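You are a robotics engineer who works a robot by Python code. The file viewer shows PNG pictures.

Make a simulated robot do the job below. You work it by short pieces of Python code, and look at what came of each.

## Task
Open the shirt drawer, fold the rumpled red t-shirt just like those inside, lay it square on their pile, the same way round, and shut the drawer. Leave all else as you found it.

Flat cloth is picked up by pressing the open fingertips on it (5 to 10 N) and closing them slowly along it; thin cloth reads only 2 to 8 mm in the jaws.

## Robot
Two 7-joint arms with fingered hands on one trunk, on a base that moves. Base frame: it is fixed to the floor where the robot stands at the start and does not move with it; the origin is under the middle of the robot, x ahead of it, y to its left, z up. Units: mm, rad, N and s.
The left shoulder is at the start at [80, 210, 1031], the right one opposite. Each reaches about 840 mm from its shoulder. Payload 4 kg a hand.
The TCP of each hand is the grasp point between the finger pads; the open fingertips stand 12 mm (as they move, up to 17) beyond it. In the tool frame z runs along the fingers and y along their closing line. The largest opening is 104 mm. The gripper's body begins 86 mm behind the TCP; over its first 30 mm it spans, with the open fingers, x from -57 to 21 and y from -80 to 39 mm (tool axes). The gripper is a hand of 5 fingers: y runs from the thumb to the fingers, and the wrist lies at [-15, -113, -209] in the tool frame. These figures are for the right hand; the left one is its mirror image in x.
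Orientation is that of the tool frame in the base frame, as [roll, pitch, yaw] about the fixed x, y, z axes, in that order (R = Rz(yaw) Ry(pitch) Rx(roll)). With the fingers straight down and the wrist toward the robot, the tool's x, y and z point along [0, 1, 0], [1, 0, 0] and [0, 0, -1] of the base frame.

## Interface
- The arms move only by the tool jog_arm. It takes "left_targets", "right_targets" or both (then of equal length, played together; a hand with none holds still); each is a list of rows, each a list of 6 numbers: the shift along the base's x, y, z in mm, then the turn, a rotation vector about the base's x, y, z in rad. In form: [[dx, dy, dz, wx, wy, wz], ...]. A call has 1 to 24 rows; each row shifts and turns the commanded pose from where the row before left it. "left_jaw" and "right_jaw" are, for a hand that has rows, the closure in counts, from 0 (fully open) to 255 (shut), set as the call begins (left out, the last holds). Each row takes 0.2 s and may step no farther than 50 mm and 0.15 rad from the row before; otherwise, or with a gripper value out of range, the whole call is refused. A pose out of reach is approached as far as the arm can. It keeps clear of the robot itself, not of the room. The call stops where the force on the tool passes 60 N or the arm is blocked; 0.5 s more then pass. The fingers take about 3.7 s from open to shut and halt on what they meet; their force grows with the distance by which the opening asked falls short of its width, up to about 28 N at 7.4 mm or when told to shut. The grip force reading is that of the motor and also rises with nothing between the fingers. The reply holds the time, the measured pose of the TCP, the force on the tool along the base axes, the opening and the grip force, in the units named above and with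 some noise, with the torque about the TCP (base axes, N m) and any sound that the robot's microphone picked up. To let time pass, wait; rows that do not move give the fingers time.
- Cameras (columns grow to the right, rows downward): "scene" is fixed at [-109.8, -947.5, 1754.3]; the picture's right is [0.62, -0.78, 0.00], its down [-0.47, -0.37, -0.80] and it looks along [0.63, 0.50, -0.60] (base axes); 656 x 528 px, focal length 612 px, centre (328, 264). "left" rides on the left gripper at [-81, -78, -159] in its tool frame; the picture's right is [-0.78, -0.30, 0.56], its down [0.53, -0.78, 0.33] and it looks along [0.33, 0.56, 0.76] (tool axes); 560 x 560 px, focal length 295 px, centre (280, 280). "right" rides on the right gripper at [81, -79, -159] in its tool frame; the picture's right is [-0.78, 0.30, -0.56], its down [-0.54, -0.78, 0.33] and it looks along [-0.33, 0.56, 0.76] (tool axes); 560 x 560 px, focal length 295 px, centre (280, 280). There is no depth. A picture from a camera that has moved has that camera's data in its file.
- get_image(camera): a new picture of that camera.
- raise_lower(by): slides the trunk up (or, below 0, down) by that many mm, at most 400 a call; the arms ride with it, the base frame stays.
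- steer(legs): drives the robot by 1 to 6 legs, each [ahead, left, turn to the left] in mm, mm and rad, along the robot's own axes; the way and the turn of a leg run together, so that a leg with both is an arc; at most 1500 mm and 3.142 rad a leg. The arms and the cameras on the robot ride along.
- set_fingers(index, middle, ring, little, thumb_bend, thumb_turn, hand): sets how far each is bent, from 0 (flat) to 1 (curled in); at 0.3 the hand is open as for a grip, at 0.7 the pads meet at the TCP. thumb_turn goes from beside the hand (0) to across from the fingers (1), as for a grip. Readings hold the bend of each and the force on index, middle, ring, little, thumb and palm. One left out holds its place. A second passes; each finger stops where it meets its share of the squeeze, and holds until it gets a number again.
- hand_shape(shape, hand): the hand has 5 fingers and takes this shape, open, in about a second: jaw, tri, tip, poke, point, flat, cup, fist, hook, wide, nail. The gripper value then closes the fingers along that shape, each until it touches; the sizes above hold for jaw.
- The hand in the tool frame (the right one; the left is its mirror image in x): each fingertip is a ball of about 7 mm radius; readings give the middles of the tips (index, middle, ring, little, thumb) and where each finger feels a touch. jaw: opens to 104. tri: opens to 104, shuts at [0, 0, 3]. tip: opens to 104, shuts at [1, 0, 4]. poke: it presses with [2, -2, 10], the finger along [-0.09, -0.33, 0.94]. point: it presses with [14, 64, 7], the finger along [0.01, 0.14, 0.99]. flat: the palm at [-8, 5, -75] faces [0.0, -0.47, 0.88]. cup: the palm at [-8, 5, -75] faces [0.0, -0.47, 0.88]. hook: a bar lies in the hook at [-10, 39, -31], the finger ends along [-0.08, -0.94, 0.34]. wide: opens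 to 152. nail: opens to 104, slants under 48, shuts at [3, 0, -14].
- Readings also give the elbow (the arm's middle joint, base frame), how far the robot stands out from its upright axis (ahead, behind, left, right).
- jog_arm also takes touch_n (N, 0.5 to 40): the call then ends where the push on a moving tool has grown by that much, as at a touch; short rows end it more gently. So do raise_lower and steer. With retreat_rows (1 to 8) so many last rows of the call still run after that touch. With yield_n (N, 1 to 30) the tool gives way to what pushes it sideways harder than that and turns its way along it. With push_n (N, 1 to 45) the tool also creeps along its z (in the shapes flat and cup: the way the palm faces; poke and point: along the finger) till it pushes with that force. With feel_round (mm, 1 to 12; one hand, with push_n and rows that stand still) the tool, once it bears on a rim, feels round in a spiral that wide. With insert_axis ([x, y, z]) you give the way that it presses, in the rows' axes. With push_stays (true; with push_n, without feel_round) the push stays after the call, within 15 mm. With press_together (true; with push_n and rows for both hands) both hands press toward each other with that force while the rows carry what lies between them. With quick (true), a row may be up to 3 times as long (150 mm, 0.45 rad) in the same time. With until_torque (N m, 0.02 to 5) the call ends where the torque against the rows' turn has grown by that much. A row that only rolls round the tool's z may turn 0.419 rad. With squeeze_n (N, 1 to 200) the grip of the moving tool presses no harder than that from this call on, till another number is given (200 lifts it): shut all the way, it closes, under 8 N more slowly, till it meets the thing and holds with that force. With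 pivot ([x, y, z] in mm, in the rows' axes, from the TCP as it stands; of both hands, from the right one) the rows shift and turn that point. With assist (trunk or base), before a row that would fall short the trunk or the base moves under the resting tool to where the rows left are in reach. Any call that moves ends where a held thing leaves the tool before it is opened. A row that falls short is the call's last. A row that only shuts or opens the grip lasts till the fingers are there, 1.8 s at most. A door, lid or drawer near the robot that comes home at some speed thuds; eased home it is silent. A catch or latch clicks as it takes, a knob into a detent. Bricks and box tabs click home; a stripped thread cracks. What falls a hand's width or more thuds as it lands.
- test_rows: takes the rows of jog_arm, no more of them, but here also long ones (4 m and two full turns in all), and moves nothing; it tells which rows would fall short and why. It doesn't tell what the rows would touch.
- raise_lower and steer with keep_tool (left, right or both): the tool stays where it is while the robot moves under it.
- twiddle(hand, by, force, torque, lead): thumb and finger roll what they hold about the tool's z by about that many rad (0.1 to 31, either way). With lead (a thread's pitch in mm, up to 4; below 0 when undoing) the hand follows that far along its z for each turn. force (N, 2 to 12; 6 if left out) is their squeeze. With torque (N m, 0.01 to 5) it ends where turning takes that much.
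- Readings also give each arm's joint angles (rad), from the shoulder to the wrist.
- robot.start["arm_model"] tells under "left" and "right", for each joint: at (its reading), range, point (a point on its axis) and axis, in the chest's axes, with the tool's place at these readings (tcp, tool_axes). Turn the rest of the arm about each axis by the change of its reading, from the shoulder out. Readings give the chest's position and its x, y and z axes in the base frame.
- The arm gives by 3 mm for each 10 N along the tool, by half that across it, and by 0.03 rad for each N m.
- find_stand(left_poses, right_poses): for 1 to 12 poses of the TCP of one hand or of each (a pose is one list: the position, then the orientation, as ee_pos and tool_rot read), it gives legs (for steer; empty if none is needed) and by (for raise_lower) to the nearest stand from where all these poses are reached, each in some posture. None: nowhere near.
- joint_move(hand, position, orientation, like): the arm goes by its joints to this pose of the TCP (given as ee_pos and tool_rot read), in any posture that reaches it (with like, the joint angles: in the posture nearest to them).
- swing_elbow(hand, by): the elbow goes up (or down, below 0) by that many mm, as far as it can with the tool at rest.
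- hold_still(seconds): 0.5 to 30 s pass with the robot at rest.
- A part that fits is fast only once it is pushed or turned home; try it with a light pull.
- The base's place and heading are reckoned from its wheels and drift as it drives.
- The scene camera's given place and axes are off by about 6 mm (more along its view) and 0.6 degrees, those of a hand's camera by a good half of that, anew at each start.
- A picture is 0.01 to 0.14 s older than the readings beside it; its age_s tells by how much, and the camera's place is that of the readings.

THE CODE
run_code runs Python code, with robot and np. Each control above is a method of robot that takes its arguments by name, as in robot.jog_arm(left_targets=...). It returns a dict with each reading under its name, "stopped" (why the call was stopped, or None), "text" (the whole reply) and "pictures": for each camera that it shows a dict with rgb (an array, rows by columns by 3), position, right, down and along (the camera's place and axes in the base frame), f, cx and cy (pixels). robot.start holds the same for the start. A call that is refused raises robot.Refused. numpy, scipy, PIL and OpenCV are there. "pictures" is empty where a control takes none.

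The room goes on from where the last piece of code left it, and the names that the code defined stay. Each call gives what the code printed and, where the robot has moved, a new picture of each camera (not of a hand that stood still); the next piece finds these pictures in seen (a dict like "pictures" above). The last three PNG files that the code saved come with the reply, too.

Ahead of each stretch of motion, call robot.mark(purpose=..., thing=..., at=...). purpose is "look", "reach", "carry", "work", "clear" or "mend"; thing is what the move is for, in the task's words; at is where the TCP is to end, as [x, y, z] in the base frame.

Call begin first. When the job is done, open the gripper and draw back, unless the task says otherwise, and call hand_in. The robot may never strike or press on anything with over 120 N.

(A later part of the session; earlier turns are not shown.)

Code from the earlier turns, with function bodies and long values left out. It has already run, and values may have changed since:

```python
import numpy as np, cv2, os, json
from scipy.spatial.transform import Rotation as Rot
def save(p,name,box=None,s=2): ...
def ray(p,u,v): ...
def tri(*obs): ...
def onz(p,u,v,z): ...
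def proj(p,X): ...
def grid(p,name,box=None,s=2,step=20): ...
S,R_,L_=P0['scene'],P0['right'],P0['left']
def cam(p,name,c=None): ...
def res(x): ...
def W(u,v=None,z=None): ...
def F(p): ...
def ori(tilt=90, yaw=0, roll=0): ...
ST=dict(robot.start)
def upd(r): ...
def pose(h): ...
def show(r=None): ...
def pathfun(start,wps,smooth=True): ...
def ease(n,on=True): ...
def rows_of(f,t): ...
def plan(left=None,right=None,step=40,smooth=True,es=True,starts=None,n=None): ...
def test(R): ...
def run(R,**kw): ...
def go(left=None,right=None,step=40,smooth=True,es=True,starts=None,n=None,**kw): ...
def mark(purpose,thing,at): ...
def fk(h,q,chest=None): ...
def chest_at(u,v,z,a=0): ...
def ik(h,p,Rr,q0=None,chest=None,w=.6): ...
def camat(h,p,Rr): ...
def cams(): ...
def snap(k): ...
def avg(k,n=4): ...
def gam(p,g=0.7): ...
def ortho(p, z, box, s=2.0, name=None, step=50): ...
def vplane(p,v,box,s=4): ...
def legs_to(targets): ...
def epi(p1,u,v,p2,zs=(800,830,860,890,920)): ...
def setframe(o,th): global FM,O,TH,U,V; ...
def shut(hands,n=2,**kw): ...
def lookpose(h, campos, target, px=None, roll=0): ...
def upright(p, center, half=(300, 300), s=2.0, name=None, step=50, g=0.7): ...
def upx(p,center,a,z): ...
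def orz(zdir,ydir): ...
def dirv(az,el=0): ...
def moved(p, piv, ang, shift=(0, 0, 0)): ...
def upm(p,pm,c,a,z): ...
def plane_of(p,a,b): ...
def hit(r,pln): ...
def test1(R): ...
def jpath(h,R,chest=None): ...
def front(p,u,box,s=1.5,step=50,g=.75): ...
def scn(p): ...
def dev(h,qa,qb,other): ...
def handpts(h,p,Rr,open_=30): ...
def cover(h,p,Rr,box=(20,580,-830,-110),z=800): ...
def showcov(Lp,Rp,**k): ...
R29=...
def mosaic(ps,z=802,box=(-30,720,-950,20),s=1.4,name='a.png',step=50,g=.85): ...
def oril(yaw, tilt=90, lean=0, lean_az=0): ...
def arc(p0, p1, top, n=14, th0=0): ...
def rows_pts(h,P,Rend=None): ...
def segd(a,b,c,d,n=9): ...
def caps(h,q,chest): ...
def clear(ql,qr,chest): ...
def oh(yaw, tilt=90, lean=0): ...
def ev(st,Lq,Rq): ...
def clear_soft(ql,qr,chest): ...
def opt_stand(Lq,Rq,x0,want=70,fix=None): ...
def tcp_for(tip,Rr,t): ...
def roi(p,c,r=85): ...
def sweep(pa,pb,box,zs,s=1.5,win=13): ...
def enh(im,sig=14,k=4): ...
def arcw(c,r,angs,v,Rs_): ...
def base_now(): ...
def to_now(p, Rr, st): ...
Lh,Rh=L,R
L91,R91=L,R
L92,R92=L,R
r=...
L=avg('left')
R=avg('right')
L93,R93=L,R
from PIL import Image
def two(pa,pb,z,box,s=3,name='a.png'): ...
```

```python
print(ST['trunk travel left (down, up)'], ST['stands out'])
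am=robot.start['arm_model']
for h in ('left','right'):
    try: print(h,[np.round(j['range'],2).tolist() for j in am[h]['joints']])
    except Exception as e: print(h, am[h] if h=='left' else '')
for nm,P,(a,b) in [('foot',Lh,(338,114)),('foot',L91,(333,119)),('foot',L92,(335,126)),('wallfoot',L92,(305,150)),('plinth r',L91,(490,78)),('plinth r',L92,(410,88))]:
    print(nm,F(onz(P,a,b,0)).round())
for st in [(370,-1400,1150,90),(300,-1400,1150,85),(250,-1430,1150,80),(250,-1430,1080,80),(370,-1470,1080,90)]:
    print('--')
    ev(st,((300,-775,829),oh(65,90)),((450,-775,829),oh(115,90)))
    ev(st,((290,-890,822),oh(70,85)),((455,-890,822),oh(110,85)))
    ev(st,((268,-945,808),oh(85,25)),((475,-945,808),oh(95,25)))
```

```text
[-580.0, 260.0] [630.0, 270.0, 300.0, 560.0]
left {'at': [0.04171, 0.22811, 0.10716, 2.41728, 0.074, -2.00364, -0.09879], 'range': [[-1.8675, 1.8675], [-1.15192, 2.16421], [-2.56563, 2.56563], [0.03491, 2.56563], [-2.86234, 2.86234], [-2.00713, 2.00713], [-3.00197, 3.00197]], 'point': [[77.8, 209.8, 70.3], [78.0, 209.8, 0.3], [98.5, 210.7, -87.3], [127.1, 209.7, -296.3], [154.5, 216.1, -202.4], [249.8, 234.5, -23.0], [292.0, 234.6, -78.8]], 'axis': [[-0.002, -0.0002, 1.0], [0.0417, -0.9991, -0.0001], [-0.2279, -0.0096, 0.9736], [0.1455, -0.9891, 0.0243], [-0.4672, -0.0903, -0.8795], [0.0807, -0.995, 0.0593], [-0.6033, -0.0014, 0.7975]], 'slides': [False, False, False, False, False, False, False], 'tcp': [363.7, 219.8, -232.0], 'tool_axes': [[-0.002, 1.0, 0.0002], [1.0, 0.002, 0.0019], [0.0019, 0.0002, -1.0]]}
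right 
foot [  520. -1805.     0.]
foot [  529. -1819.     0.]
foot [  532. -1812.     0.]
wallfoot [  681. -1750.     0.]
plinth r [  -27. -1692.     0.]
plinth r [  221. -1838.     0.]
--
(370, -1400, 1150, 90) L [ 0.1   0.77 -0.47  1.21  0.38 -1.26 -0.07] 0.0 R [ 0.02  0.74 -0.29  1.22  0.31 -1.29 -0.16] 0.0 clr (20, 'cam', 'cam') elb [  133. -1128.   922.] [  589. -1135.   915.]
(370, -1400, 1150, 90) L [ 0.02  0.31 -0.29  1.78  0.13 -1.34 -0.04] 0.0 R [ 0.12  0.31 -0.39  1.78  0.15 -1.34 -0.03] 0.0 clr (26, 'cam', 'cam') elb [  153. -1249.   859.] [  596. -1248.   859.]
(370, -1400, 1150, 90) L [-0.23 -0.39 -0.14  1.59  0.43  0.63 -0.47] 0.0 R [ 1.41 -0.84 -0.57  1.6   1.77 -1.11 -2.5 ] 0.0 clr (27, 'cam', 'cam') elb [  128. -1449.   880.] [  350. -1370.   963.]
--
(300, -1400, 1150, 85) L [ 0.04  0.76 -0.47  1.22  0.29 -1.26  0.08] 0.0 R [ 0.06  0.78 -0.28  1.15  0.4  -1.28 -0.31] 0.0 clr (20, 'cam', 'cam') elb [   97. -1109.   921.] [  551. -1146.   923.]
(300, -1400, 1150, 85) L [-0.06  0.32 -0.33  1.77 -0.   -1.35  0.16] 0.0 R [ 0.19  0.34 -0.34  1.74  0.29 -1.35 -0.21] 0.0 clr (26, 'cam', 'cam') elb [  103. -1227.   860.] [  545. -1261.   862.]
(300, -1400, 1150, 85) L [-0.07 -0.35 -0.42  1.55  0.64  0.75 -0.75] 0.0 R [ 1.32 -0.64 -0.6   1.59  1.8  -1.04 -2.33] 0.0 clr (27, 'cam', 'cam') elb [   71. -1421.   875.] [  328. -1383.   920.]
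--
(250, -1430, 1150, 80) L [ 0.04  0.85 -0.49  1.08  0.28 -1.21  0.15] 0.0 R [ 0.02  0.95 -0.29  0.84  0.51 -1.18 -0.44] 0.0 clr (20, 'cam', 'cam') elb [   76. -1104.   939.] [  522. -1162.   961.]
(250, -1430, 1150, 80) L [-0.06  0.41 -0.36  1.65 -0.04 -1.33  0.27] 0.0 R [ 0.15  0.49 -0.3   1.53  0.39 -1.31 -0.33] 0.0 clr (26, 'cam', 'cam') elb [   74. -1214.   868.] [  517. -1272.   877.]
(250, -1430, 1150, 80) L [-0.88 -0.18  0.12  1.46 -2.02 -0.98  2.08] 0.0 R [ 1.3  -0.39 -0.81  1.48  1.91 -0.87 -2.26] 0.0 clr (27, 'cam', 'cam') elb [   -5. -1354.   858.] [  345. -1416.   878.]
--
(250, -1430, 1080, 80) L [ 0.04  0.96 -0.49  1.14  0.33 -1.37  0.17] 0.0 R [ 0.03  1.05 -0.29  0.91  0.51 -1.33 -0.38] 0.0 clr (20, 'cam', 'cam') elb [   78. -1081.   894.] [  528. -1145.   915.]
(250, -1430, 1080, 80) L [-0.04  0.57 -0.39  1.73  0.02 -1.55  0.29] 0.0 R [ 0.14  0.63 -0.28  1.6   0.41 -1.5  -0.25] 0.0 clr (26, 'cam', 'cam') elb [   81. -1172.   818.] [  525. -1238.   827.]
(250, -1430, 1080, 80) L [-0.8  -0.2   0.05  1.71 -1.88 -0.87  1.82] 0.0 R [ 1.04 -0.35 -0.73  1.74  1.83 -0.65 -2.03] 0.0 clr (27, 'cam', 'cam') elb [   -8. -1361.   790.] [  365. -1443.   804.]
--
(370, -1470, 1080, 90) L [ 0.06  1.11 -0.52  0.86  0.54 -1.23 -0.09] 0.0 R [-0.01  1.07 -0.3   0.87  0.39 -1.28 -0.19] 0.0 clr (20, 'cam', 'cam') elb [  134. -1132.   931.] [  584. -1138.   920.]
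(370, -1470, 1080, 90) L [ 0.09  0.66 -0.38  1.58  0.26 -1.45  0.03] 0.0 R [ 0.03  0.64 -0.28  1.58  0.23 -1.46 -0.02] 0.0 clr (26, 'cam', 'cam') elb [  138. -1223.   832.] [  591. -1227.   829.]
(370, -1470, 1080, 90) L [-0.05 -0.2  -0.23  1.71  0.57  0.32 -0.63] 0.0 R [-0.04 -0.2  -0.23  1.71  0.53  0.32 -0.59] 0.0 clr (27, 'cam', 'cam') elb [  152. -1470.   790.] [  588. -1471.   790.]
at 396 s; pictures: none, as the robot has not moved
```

```python
stA=(320,-1430,90)
Lq=to_now(W(290,-780,990),oh(65,90),stA); Rq=to_now(W(470,-780,990),oh(115,90),stA)
print(F(Lq[0]).round(),F(Rq[0]).round())
Rw=plan(left=[Lq],right=[Rq],step=45)
print(len(Rw['left']),test1(Rw))
pl,Rl=pose('left'); pr,Rr_=pose('right')
for i,(a,b) in enumerate(zip(Rw['left'],Rw['right'])):
    pl=pl+np.array(a[:3]); Rl=Rot.from_rotvec(a[3:])*Rl; pr=pr+np.array(b[:3]); Rr_=Rot.from_rotvec(b[3:])*Rr_
    if i%2==1 or i==len(Rw['left'])-1: ev((-194,-594,1204,19.9),(tuple(F(pl)),Rl),(tuple(F(pr)),Rr_))
print('--- at stand')
for cz in (1084,1020):
    st=(320,-1430,cz,90)
    ev(st,((290,-780,829),oh(65,90)),((470,-780,829),oh(115,90)))
    ev(st,((290,-940,820),oh(70,88)),((465,-940,820),oh(110,88)))
    ev(st,((268,-950,803),oh(80,15)),((475,-950,803),oh(95,15)))
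```

```text
[ 407. -345.  990.] [ 469. -514.  990.]
11 every row is in reach
(-194, -594, 1204, 19.9) L [-0.47  1.   -0.67  1.12  0.74 -1.34 -0.24] 0.0 R [ 0.64  0.84 -0.15  1.14  0.94 -1.63 -1.32] 0.0 clr (54, 'hand', 'cam') elb [  52. -387. 1029.] [ 151. -828.  989.]
(-194, -594, 1204, 19.9) L [-0.31  0.96 -0.63  1.24  0.65 -1.4  -0.14] 0.0 R [ 0.53  0.82 -0.18  1.25  0.82 -1.57 -1.04] 0.0 clr (68, 'hand', 'cam') elb [  43. -350. 1018.] [ 153. -806.  985.]
(-194, -594, 1204, 19.9) L [-0.18  0.95 -0.58  1.27  0.58 -1.44 -0.07] 0.0 R [ 0.41  0.84 -0.2   1.29  0.69 -1.53 -0.77] 0.0 clr (74, 'hand', 'hand') elb [  38. -321. 1017.] [ 161. -782.  990.]
(-194, -594, 1204, 19.9) L [-0.08  0.98 -0.53  1.23  0.51 -1.45 -0.02] 0.0 R [ 0.28  0.89 -0.23  1.27  0.56 -1.52 -0.51] 0.0 clr (74, 'cam', 'cam') elb [  37. -297. 1024.] [ 172. -754. 1001.]
(-194, -594, 1204, 19.9) L [-0.    1.05 -0.5   1.13  0.47 -1.42  0.04] 0.0 R [ 0.17  0.96 -0.25  1.2   0.45 -1.52 -0.3 ] 0.0 clr (53, 'cam', 'cam') elb [  41. -276. 1040.] [ 184. -727. 1018.]
(-194, -594, 1204, 19.9) L [ 0.01  1.06 -0.5   1.1   0.46 -1.41  0.05] 0.0 R [ 0.14  0.98 -0.25  1.18  0.43 -1.51 -0.25] 0.0 clr (50, 'cam', 'cam') elb [  43. -272. 1044.] [ 186. -722. 1022.]
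--- at stand
(320, -1430, 1084, 90) L [ 0.01  0.98 -0.51  1.09  0.43 -1.33  0.04] 0.0 R [ 0.14  0.9  -0.26  1.17  0.41 -1.43 -0.28] 0.0 clr (50, 'cam', 'cam') elb [   97. -1112.   904.] [  567. -1132.   883.]
(320, -1430, 1084, 90) L [-0.06  0.51 -0.42  1.83  0.11 -1.62  0.19] 0.0 R [ 0.22  0.43 -0.31  1.93  0.28 -1.66 -0.12] 0.0 clr (31, 'cam', 'cam') elb [  109. -1221.   814.] [  560. -1248.   804.]
(320, -1430, 1084, 90) L [-0.26 -0.25 -0.2   1.58  0.38  0.68 -0.45] 0.0 R [ 1.43 -0.68 -0.67  1.64  1.9  -1.1  -2.38] 0.0 clr (42, 'cam', 'cam') elb [   82. -1441.   799.] [  332. -1393.   862.]
(320, -1430, 1020, 90) L [ 0.01  1.11 -0.5   1.1   0.48 -1.45  0.06] 0.0 R [ 0.14  1.03 -0.25  1.18  0.44 -1.56 -0.24] 0.0 clr (50, 'cam', 'cam') elb [   98. -1091.   872.] [  570. -1108.   850.]
(320, -1430, 1020, 90) L [-0.05  0.7  -0.43  1.85  0.2  -1.81  0.25] 0.0 R [ 0.17  0.63 -0.25  1.95  0.33 -1.87 -0.06] 0.0 clr (31, 'cam', 'cam') elb [  111. -1171.   780.] [  563. -1195.   766.]
(320, -1430, 1020, 90) L [-0.18 -0.27 -0.26  1.8   0.47  0.49 -0.59] 0.0 R [ 1.31 -0.7  -0.72  1.87  1.85 -0.92 -2.25] 0.0 clr (42, 'cam', 'cam') elb [   87. -1448.   736.] [  336. -1418.   801.]
at 396 s; pictures: scene
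```

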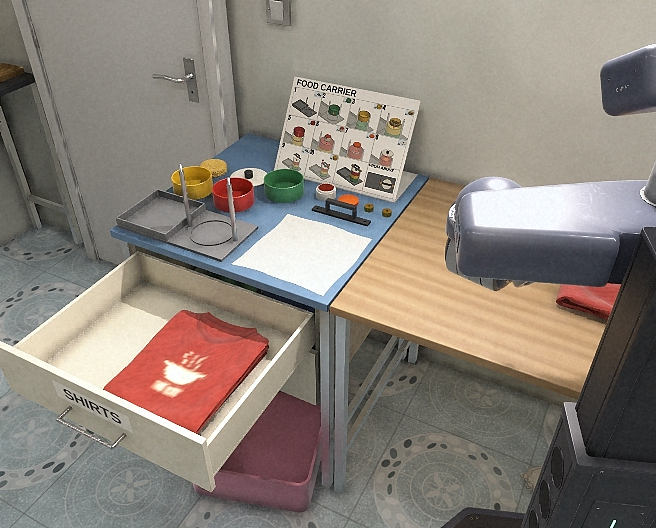

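```python
mark('reach','red t-shirt: its collar end, from the end of the table',W(290,-780,990))
r=run(Rw,left_jaw=0,right_jaw=0); show(r)
L=avg('left'); R=avg('right'); L94,R94=L,R
save(L,'l.png',s=1.6); save(R,'r.png',s=1.6)
print(ST['stands out'])
print(legs_to([(-370,-900,np.radians(35)),(-230,-1250,np.radians(60)),(320,-1420,np.radians(90))]))
```

```text
stopped: None
left F [ 406.8 -345.5  990. ] force [ 0.1 -0.8 -1.4] w 99.5 ff [0.0, 0.0, 0.1, 0.1, 0.0, 0.0] elbow [  43. -272. 1042.] q [ 0.01  1.06 -0.5   1.13  0.46 -1.43  0.05]
right F [ 469.  -514.2  988.4] force [-0.1  1.9 -1.6] w 97.1 ff [0.1, 0.0, 0.0, 0.1, 0.1, 0.0] elbow [ 188. -730. 1022.] q [ 0.18  0.98 -0.31  1.2   0.46 -1.51 -0.23]
base [-194. -594.] 0.347 chest z 1204.0 t 399.3
[730.0, 270.0, 290.0, 320.0]
[[-298.2, -190.5, 0.2639], [-164.8, -342.4, 0.4363], [-22.1, -581.9, 0.5236]]
at 400 s; pictures: scene, right, left, l.png, r.png
```

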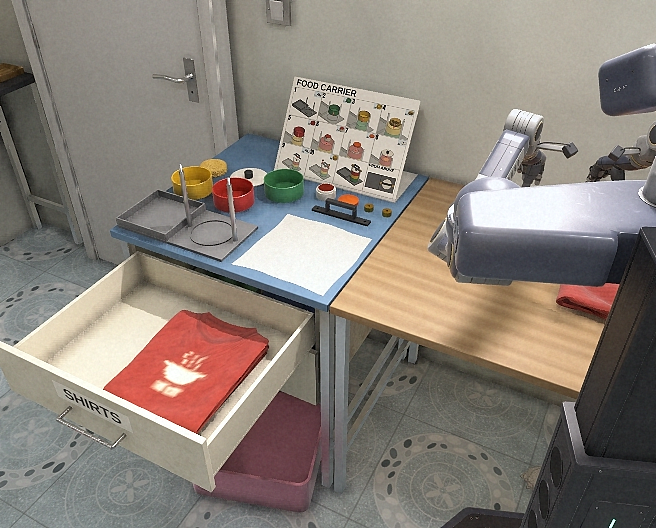

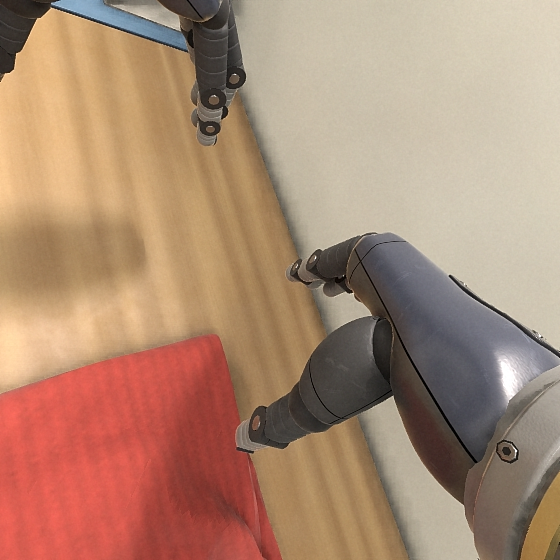

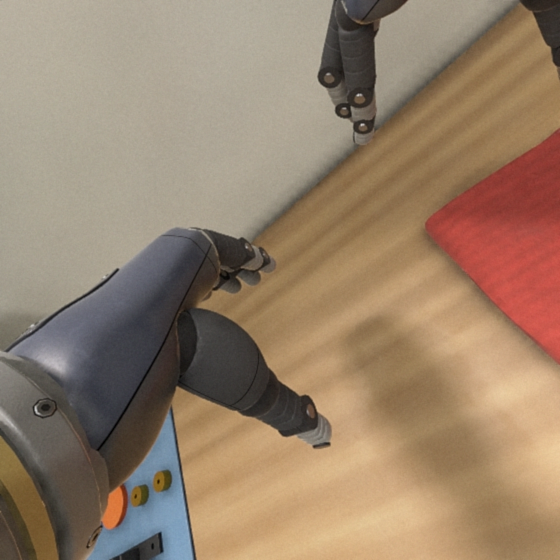

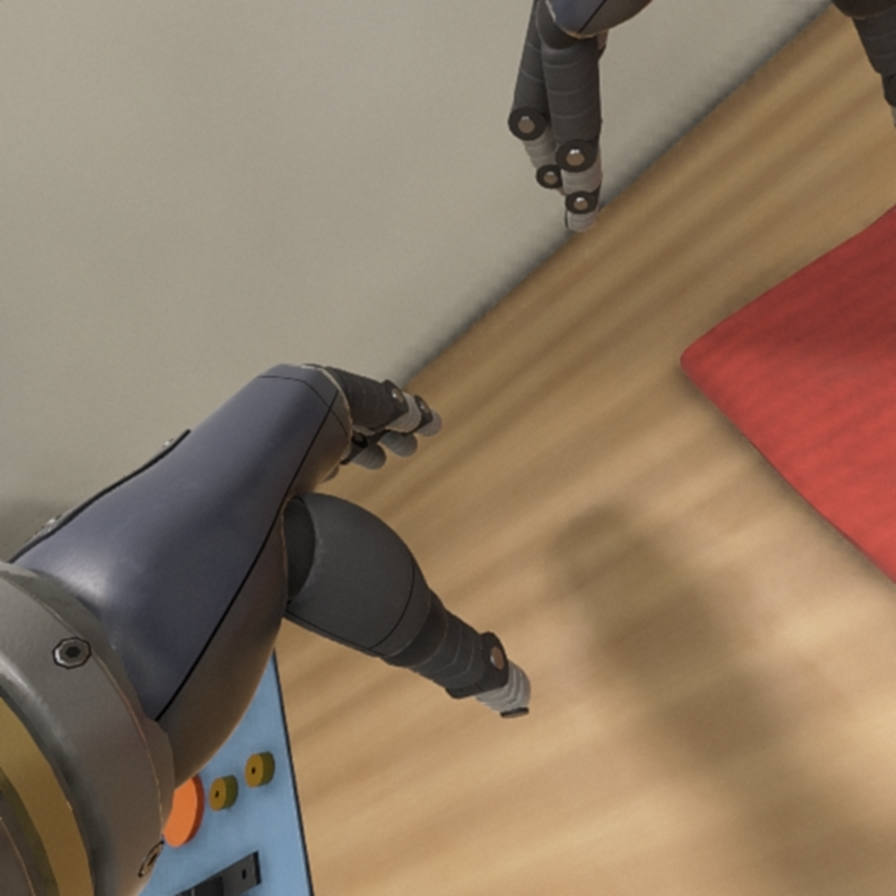

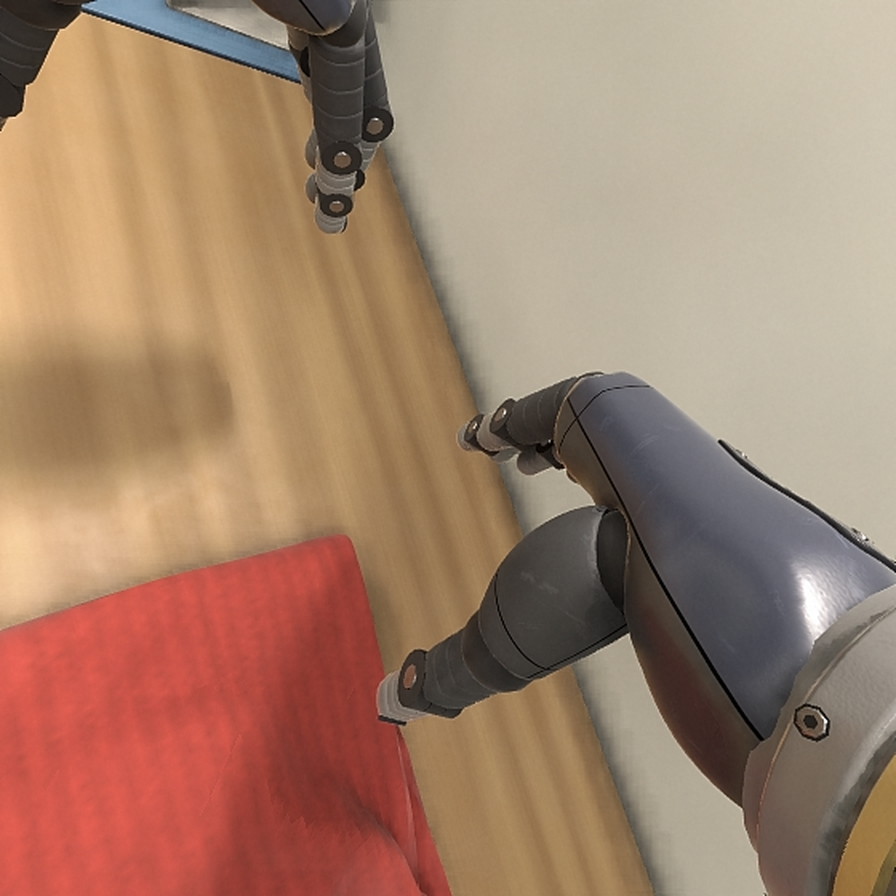

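```python
pics={k:v for k,v in globals().items() if isinstance(v,dict) and 'rgb' in v and 'position' in v}
def sees(p,X):
    d=X-np.array(p['position']); z=d@np.array(p['along'])
    if z<=0: return False
    a=p['cx']+p['f']*(d@np.array(p['right']))/z; b=p['cy']+p['f']*(d@np.array(p['down']))/z
    return 0<a<p['rgb'].shape[1] and 0<b<p['rgb'].shape[0]
for nm,X in [('a',(-600,-950)),('b',(-450,-1400)),('c',(0,-1600)),('d',(400,-1500))]:
    out=[]
    for k,p in pics.items():
        if sees(p,W(X[0],X[1],0)):
            c=F(np.array(p['position']))
            t=(c[2]-798)/c[2]; q=c+(np.array([X[0],X[1],0])-c)*t
            if not(0<q[0]<700 and -928<q[1]<700): out.append(k)
    print(nm,out)
print(F(np.zeros(3)))
```

```text
a ['R_']
b ['R_']
c ['R_', 'L1', 'L2', 'L3', 'P', 'R29', 'L92', 'L93']
d ['R_', 'L1', 'L2', 'L3', 'L26', 'R26', 'R29a', 'R29']
[-687.11696499  395.39539967    0.        ]
at 400 s; pictures: none, as the robot has not moved
```

```python
ortho(R_,0,(-1000,800,-2100,-500),s=0.6,name='a.png',step=200)
save(R_,'b.png',s=1.6)
ortho(R29,0,(-1000,800,-2100,-500),s=0.6,name='c.png',step=200)
print(F(np.array(R_['position'])))
```

```text
[-306.82812124  274.14938812  964.2       ]
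at 400 s; pictures: a.png, b.png, c.png
```

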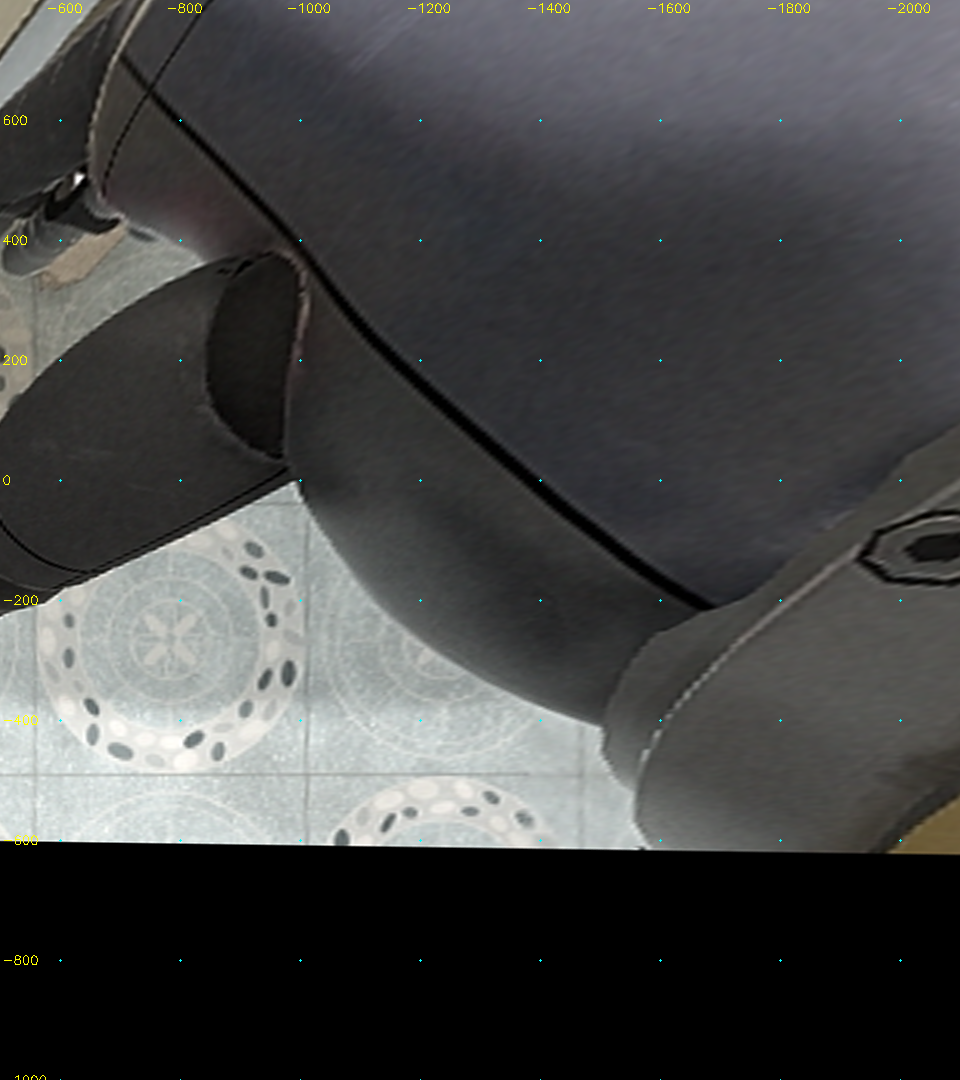

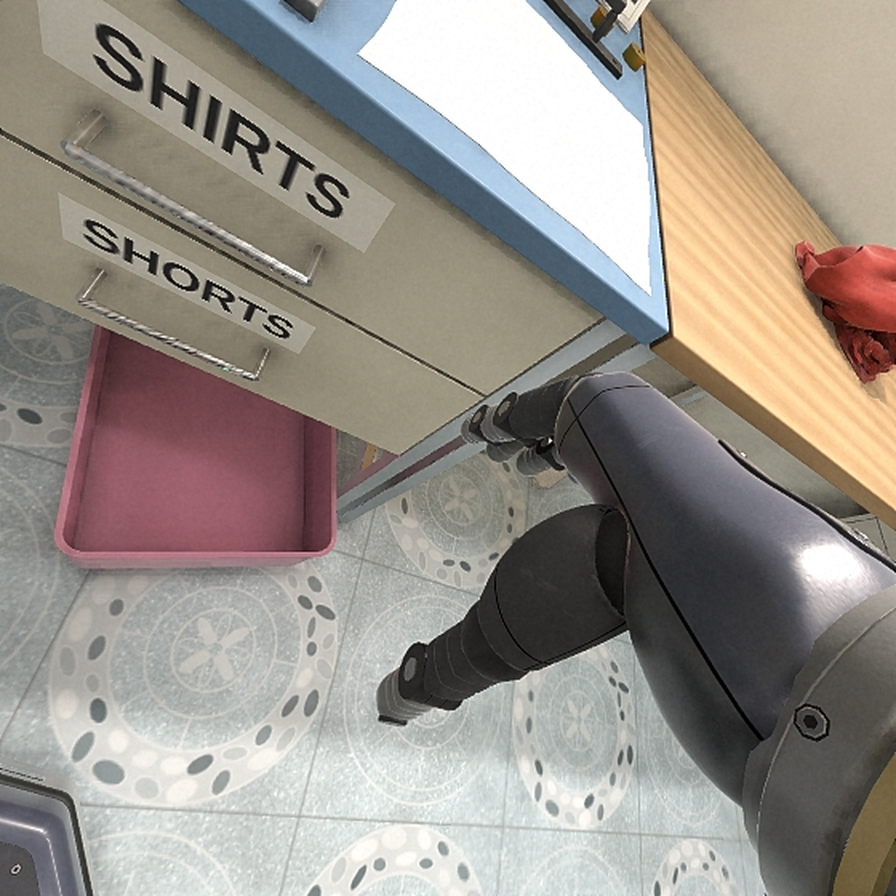

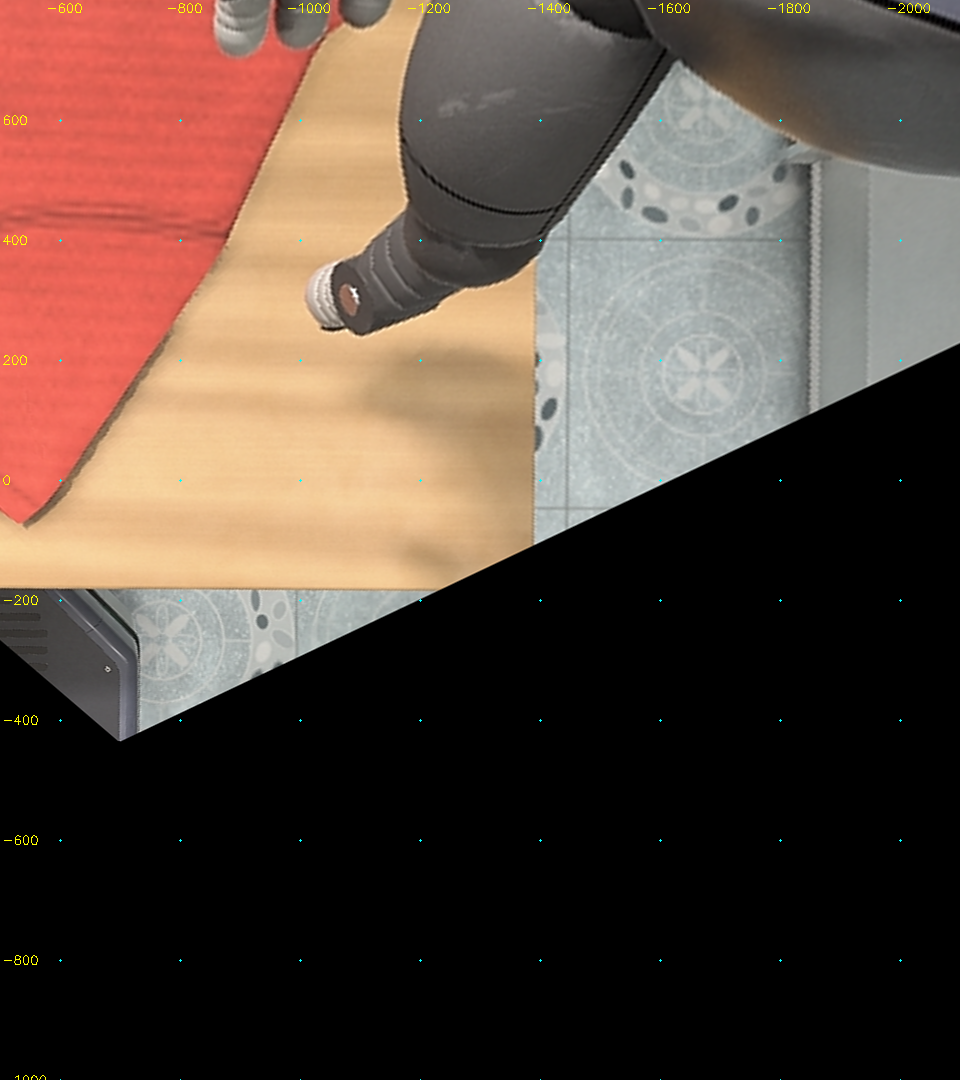

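```python
mark('reach','red t-shirt: its collar end, from the end of the table',W(290,-780,990))
r=upd(robot.steer(legs=legs_to([(-355,-900,np.radians(35)),(-210,-1240,np.radians(60)),(320,-1430,np.radians(90))])))
show(r); print(r['text'][:300])
L=avg('left'); R=avg('right'); L95,R95=L,R
save(L,'l.png',s=1.8); save(R,'r.png',s=1.8)
mosaic([L,R],815,box=(150,620,-960,-400),s=2,name='a.png')
```

```text
stopped: None
left F [ 290.  -776.   989.7] force [ 0.1  2.6 -1.2] w 99.5 ff [0.0, 0.0, 0.1, 0.0, 0.1, 0.0] elbow [   93. -1091.  1042.] q [ 0.01  1.06 -0.5   1.13  0.45 -1.43  0.06]
right F [ 469.4 -778.1  988.7] force [-0.6 -0.5 -0.7] w 97.1 ff [0.1, 0.1, 0.1, 0.1, 0.0, 0.1] elbow [  574. -1117.  1022.] q [ 0.18  0.99 -0.31  1.2   0.47 -1.52 -0.23]
base [  312. -1429.] 1.55 chest z 1204.0 t 407.5
clock: 407.5
left_ee_pos: [1170.1, -978.7, 989.7]
left_tool_rot: [-3.138, 0.0, 2.871]
left_contact_force: [-0.4, 2.6, -1.2]
left_moment: [-0.14, -0.07, -0.17]
left_gripper_width: 99.5
left_finger_force: 0.1
left_shape: jaw
left_bend: [0.31, 0.3, 0.3, 0.32, 0.32, 0.97]
left_finger forces: [0.0, 0.0,
at 408 s; pictures: scene, right, left, l.png, r.png, a.png
```

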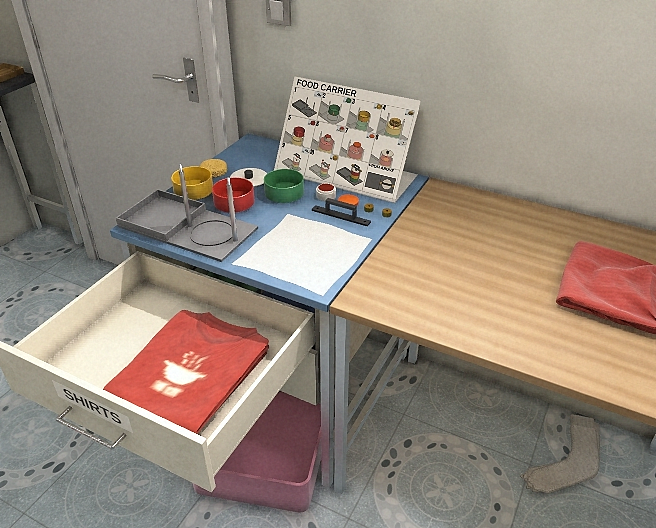

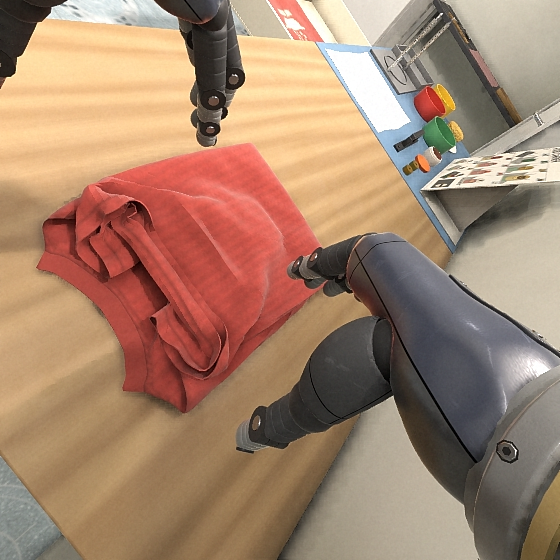

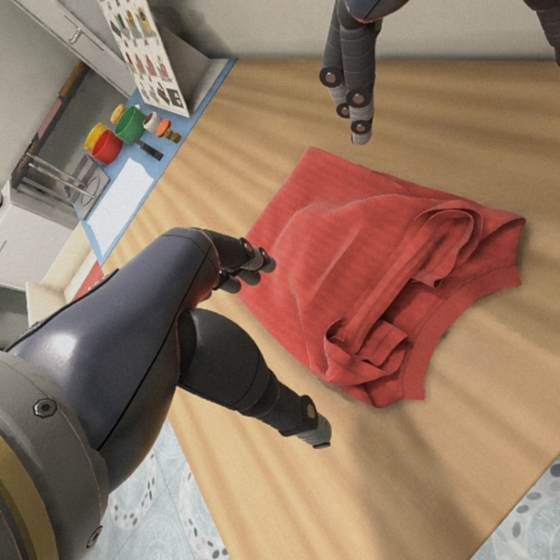

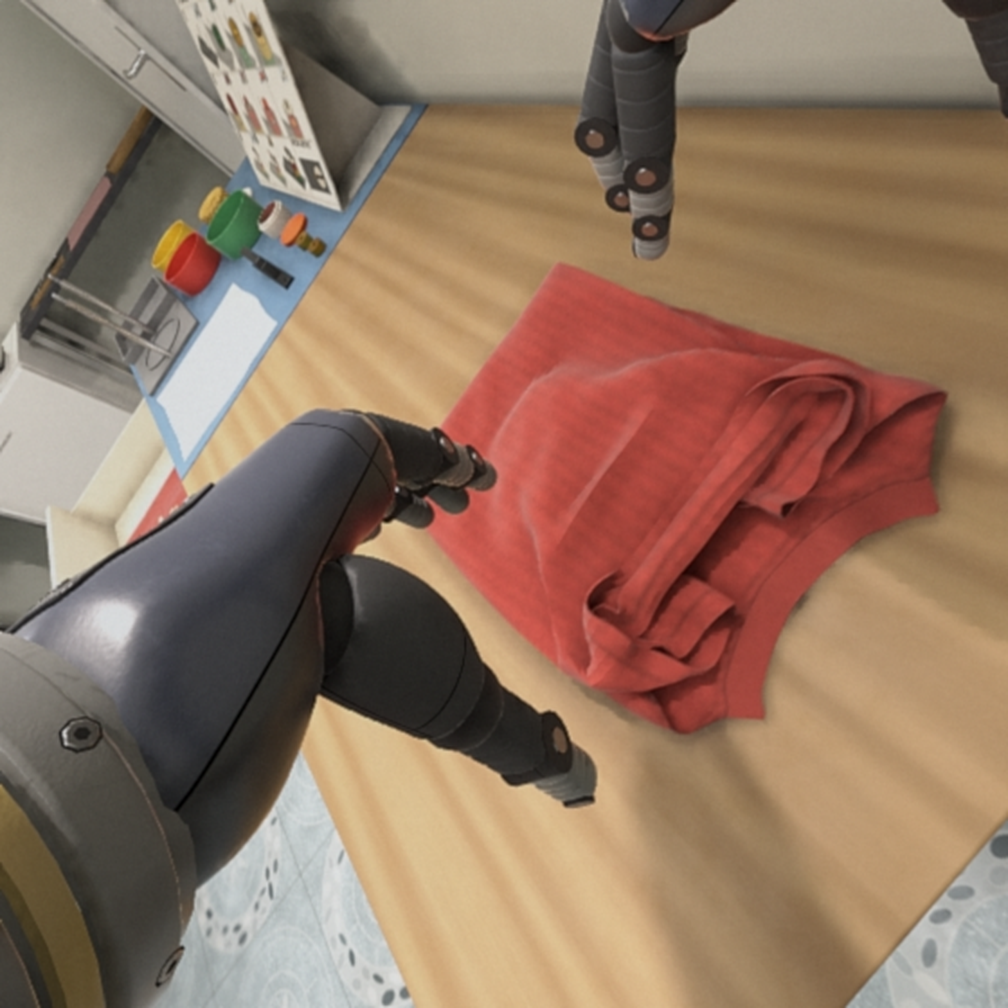

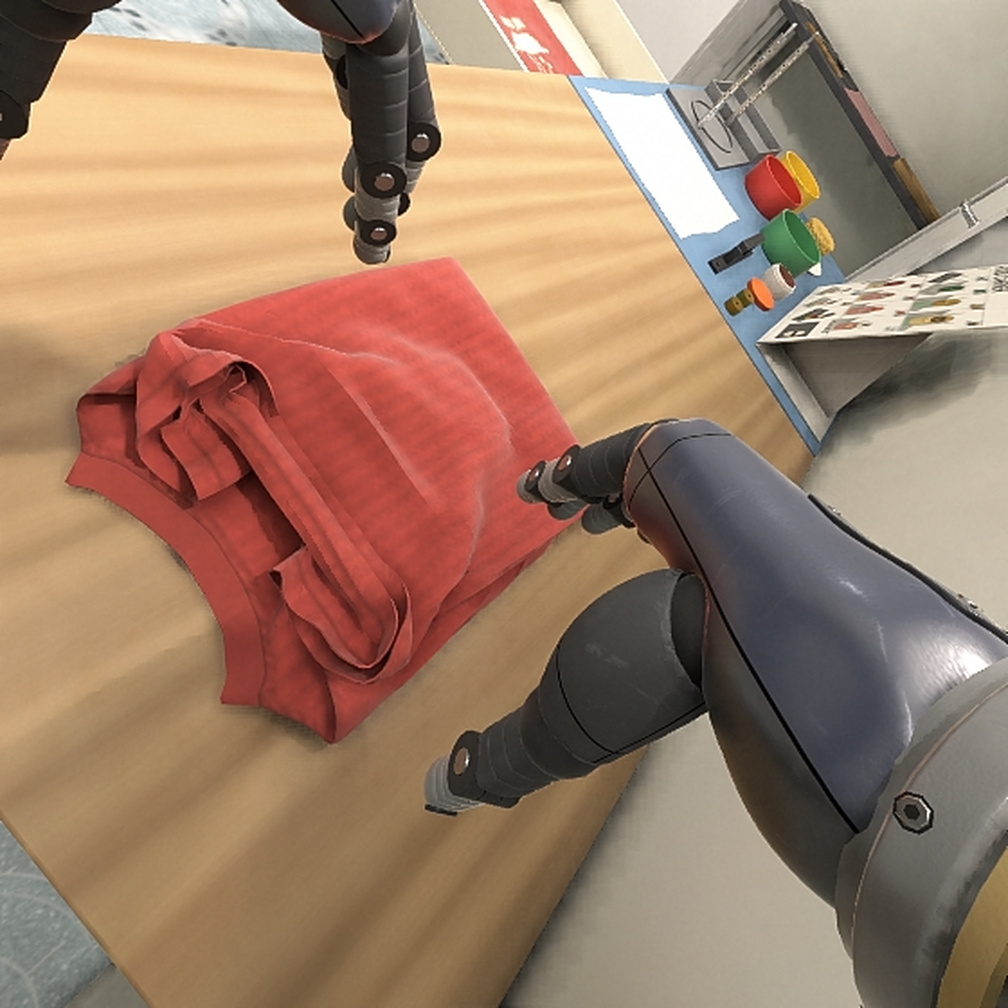

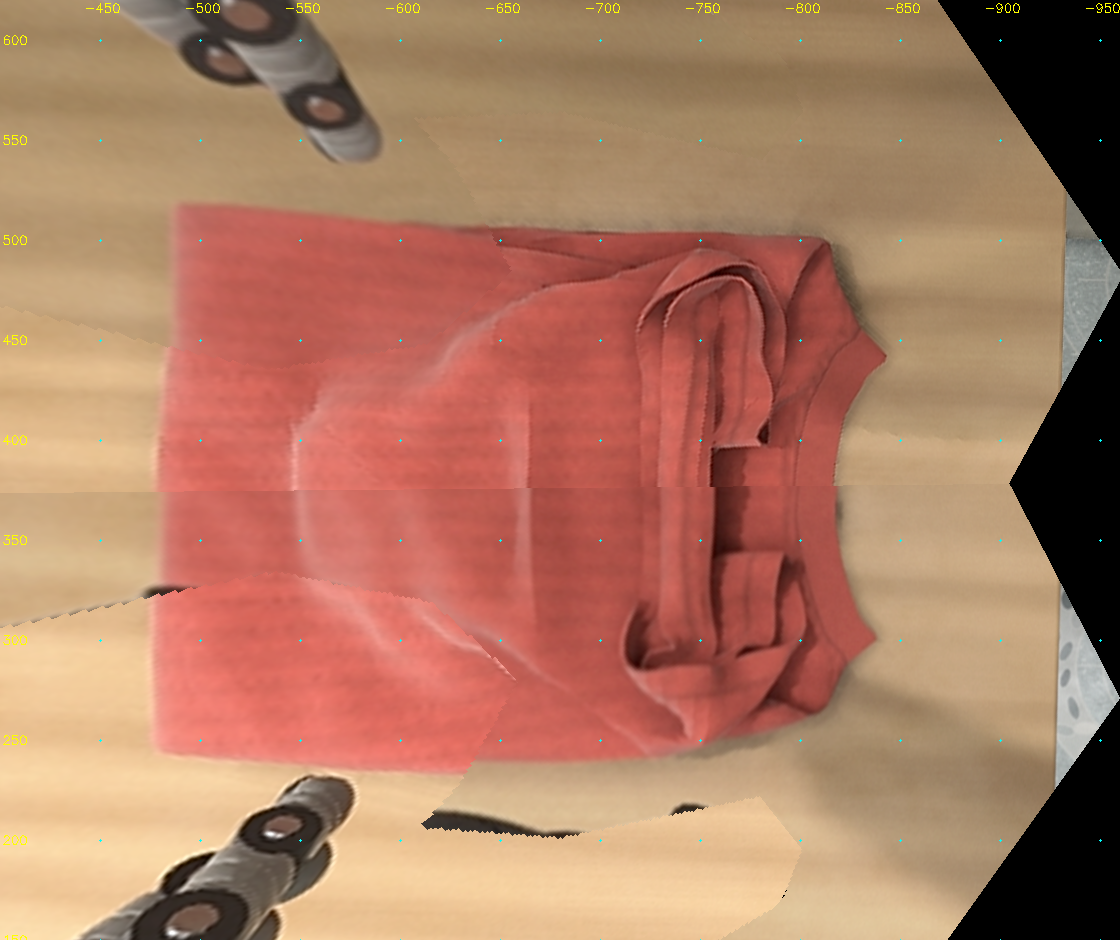

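```python
mark('reach','red t-shirt: curled hem',W(290,-778,880))
r=upd(robot.raise_lower(by=-110)); show(r)
L=avg('left'); R=avg('right'); L96,R96=L,R
save(L,'l.png',s=1.8); save(R,'r.png',s=1.8)
two(L96,R96,828,(230,520,-850,-650),s=3.4,name='a.png')
```

```text
stopped: None
left F [ 291.1 -777.2  881.2] force [ 2.1  1.5 -1.1] w 99.5 ff [0.0, 0.0, 0.1, 0.0, 0.0, 0.0] elbow [   94. -1091.   932.] q [ 0.01  1.06 -0.5   1.13  0.45 -1.43  0.06]
right F [ 470.6 -779.1  879.8] force [-1.2  0.9 -0.8] w 97.1 ff [0.0, 0.1, 0.1, 0.0, 0.1, 0.0] elbow [  574. -1117.   913.] q [ 0.18  0.99 -0.31  1.2   0.47 -1.52 -0.22]
base [  313. -1429.] 1.55 chest z 1094.3 t 410.3
at 411 s; pictures: scene, right, left, l.png, r.png, a.png
```

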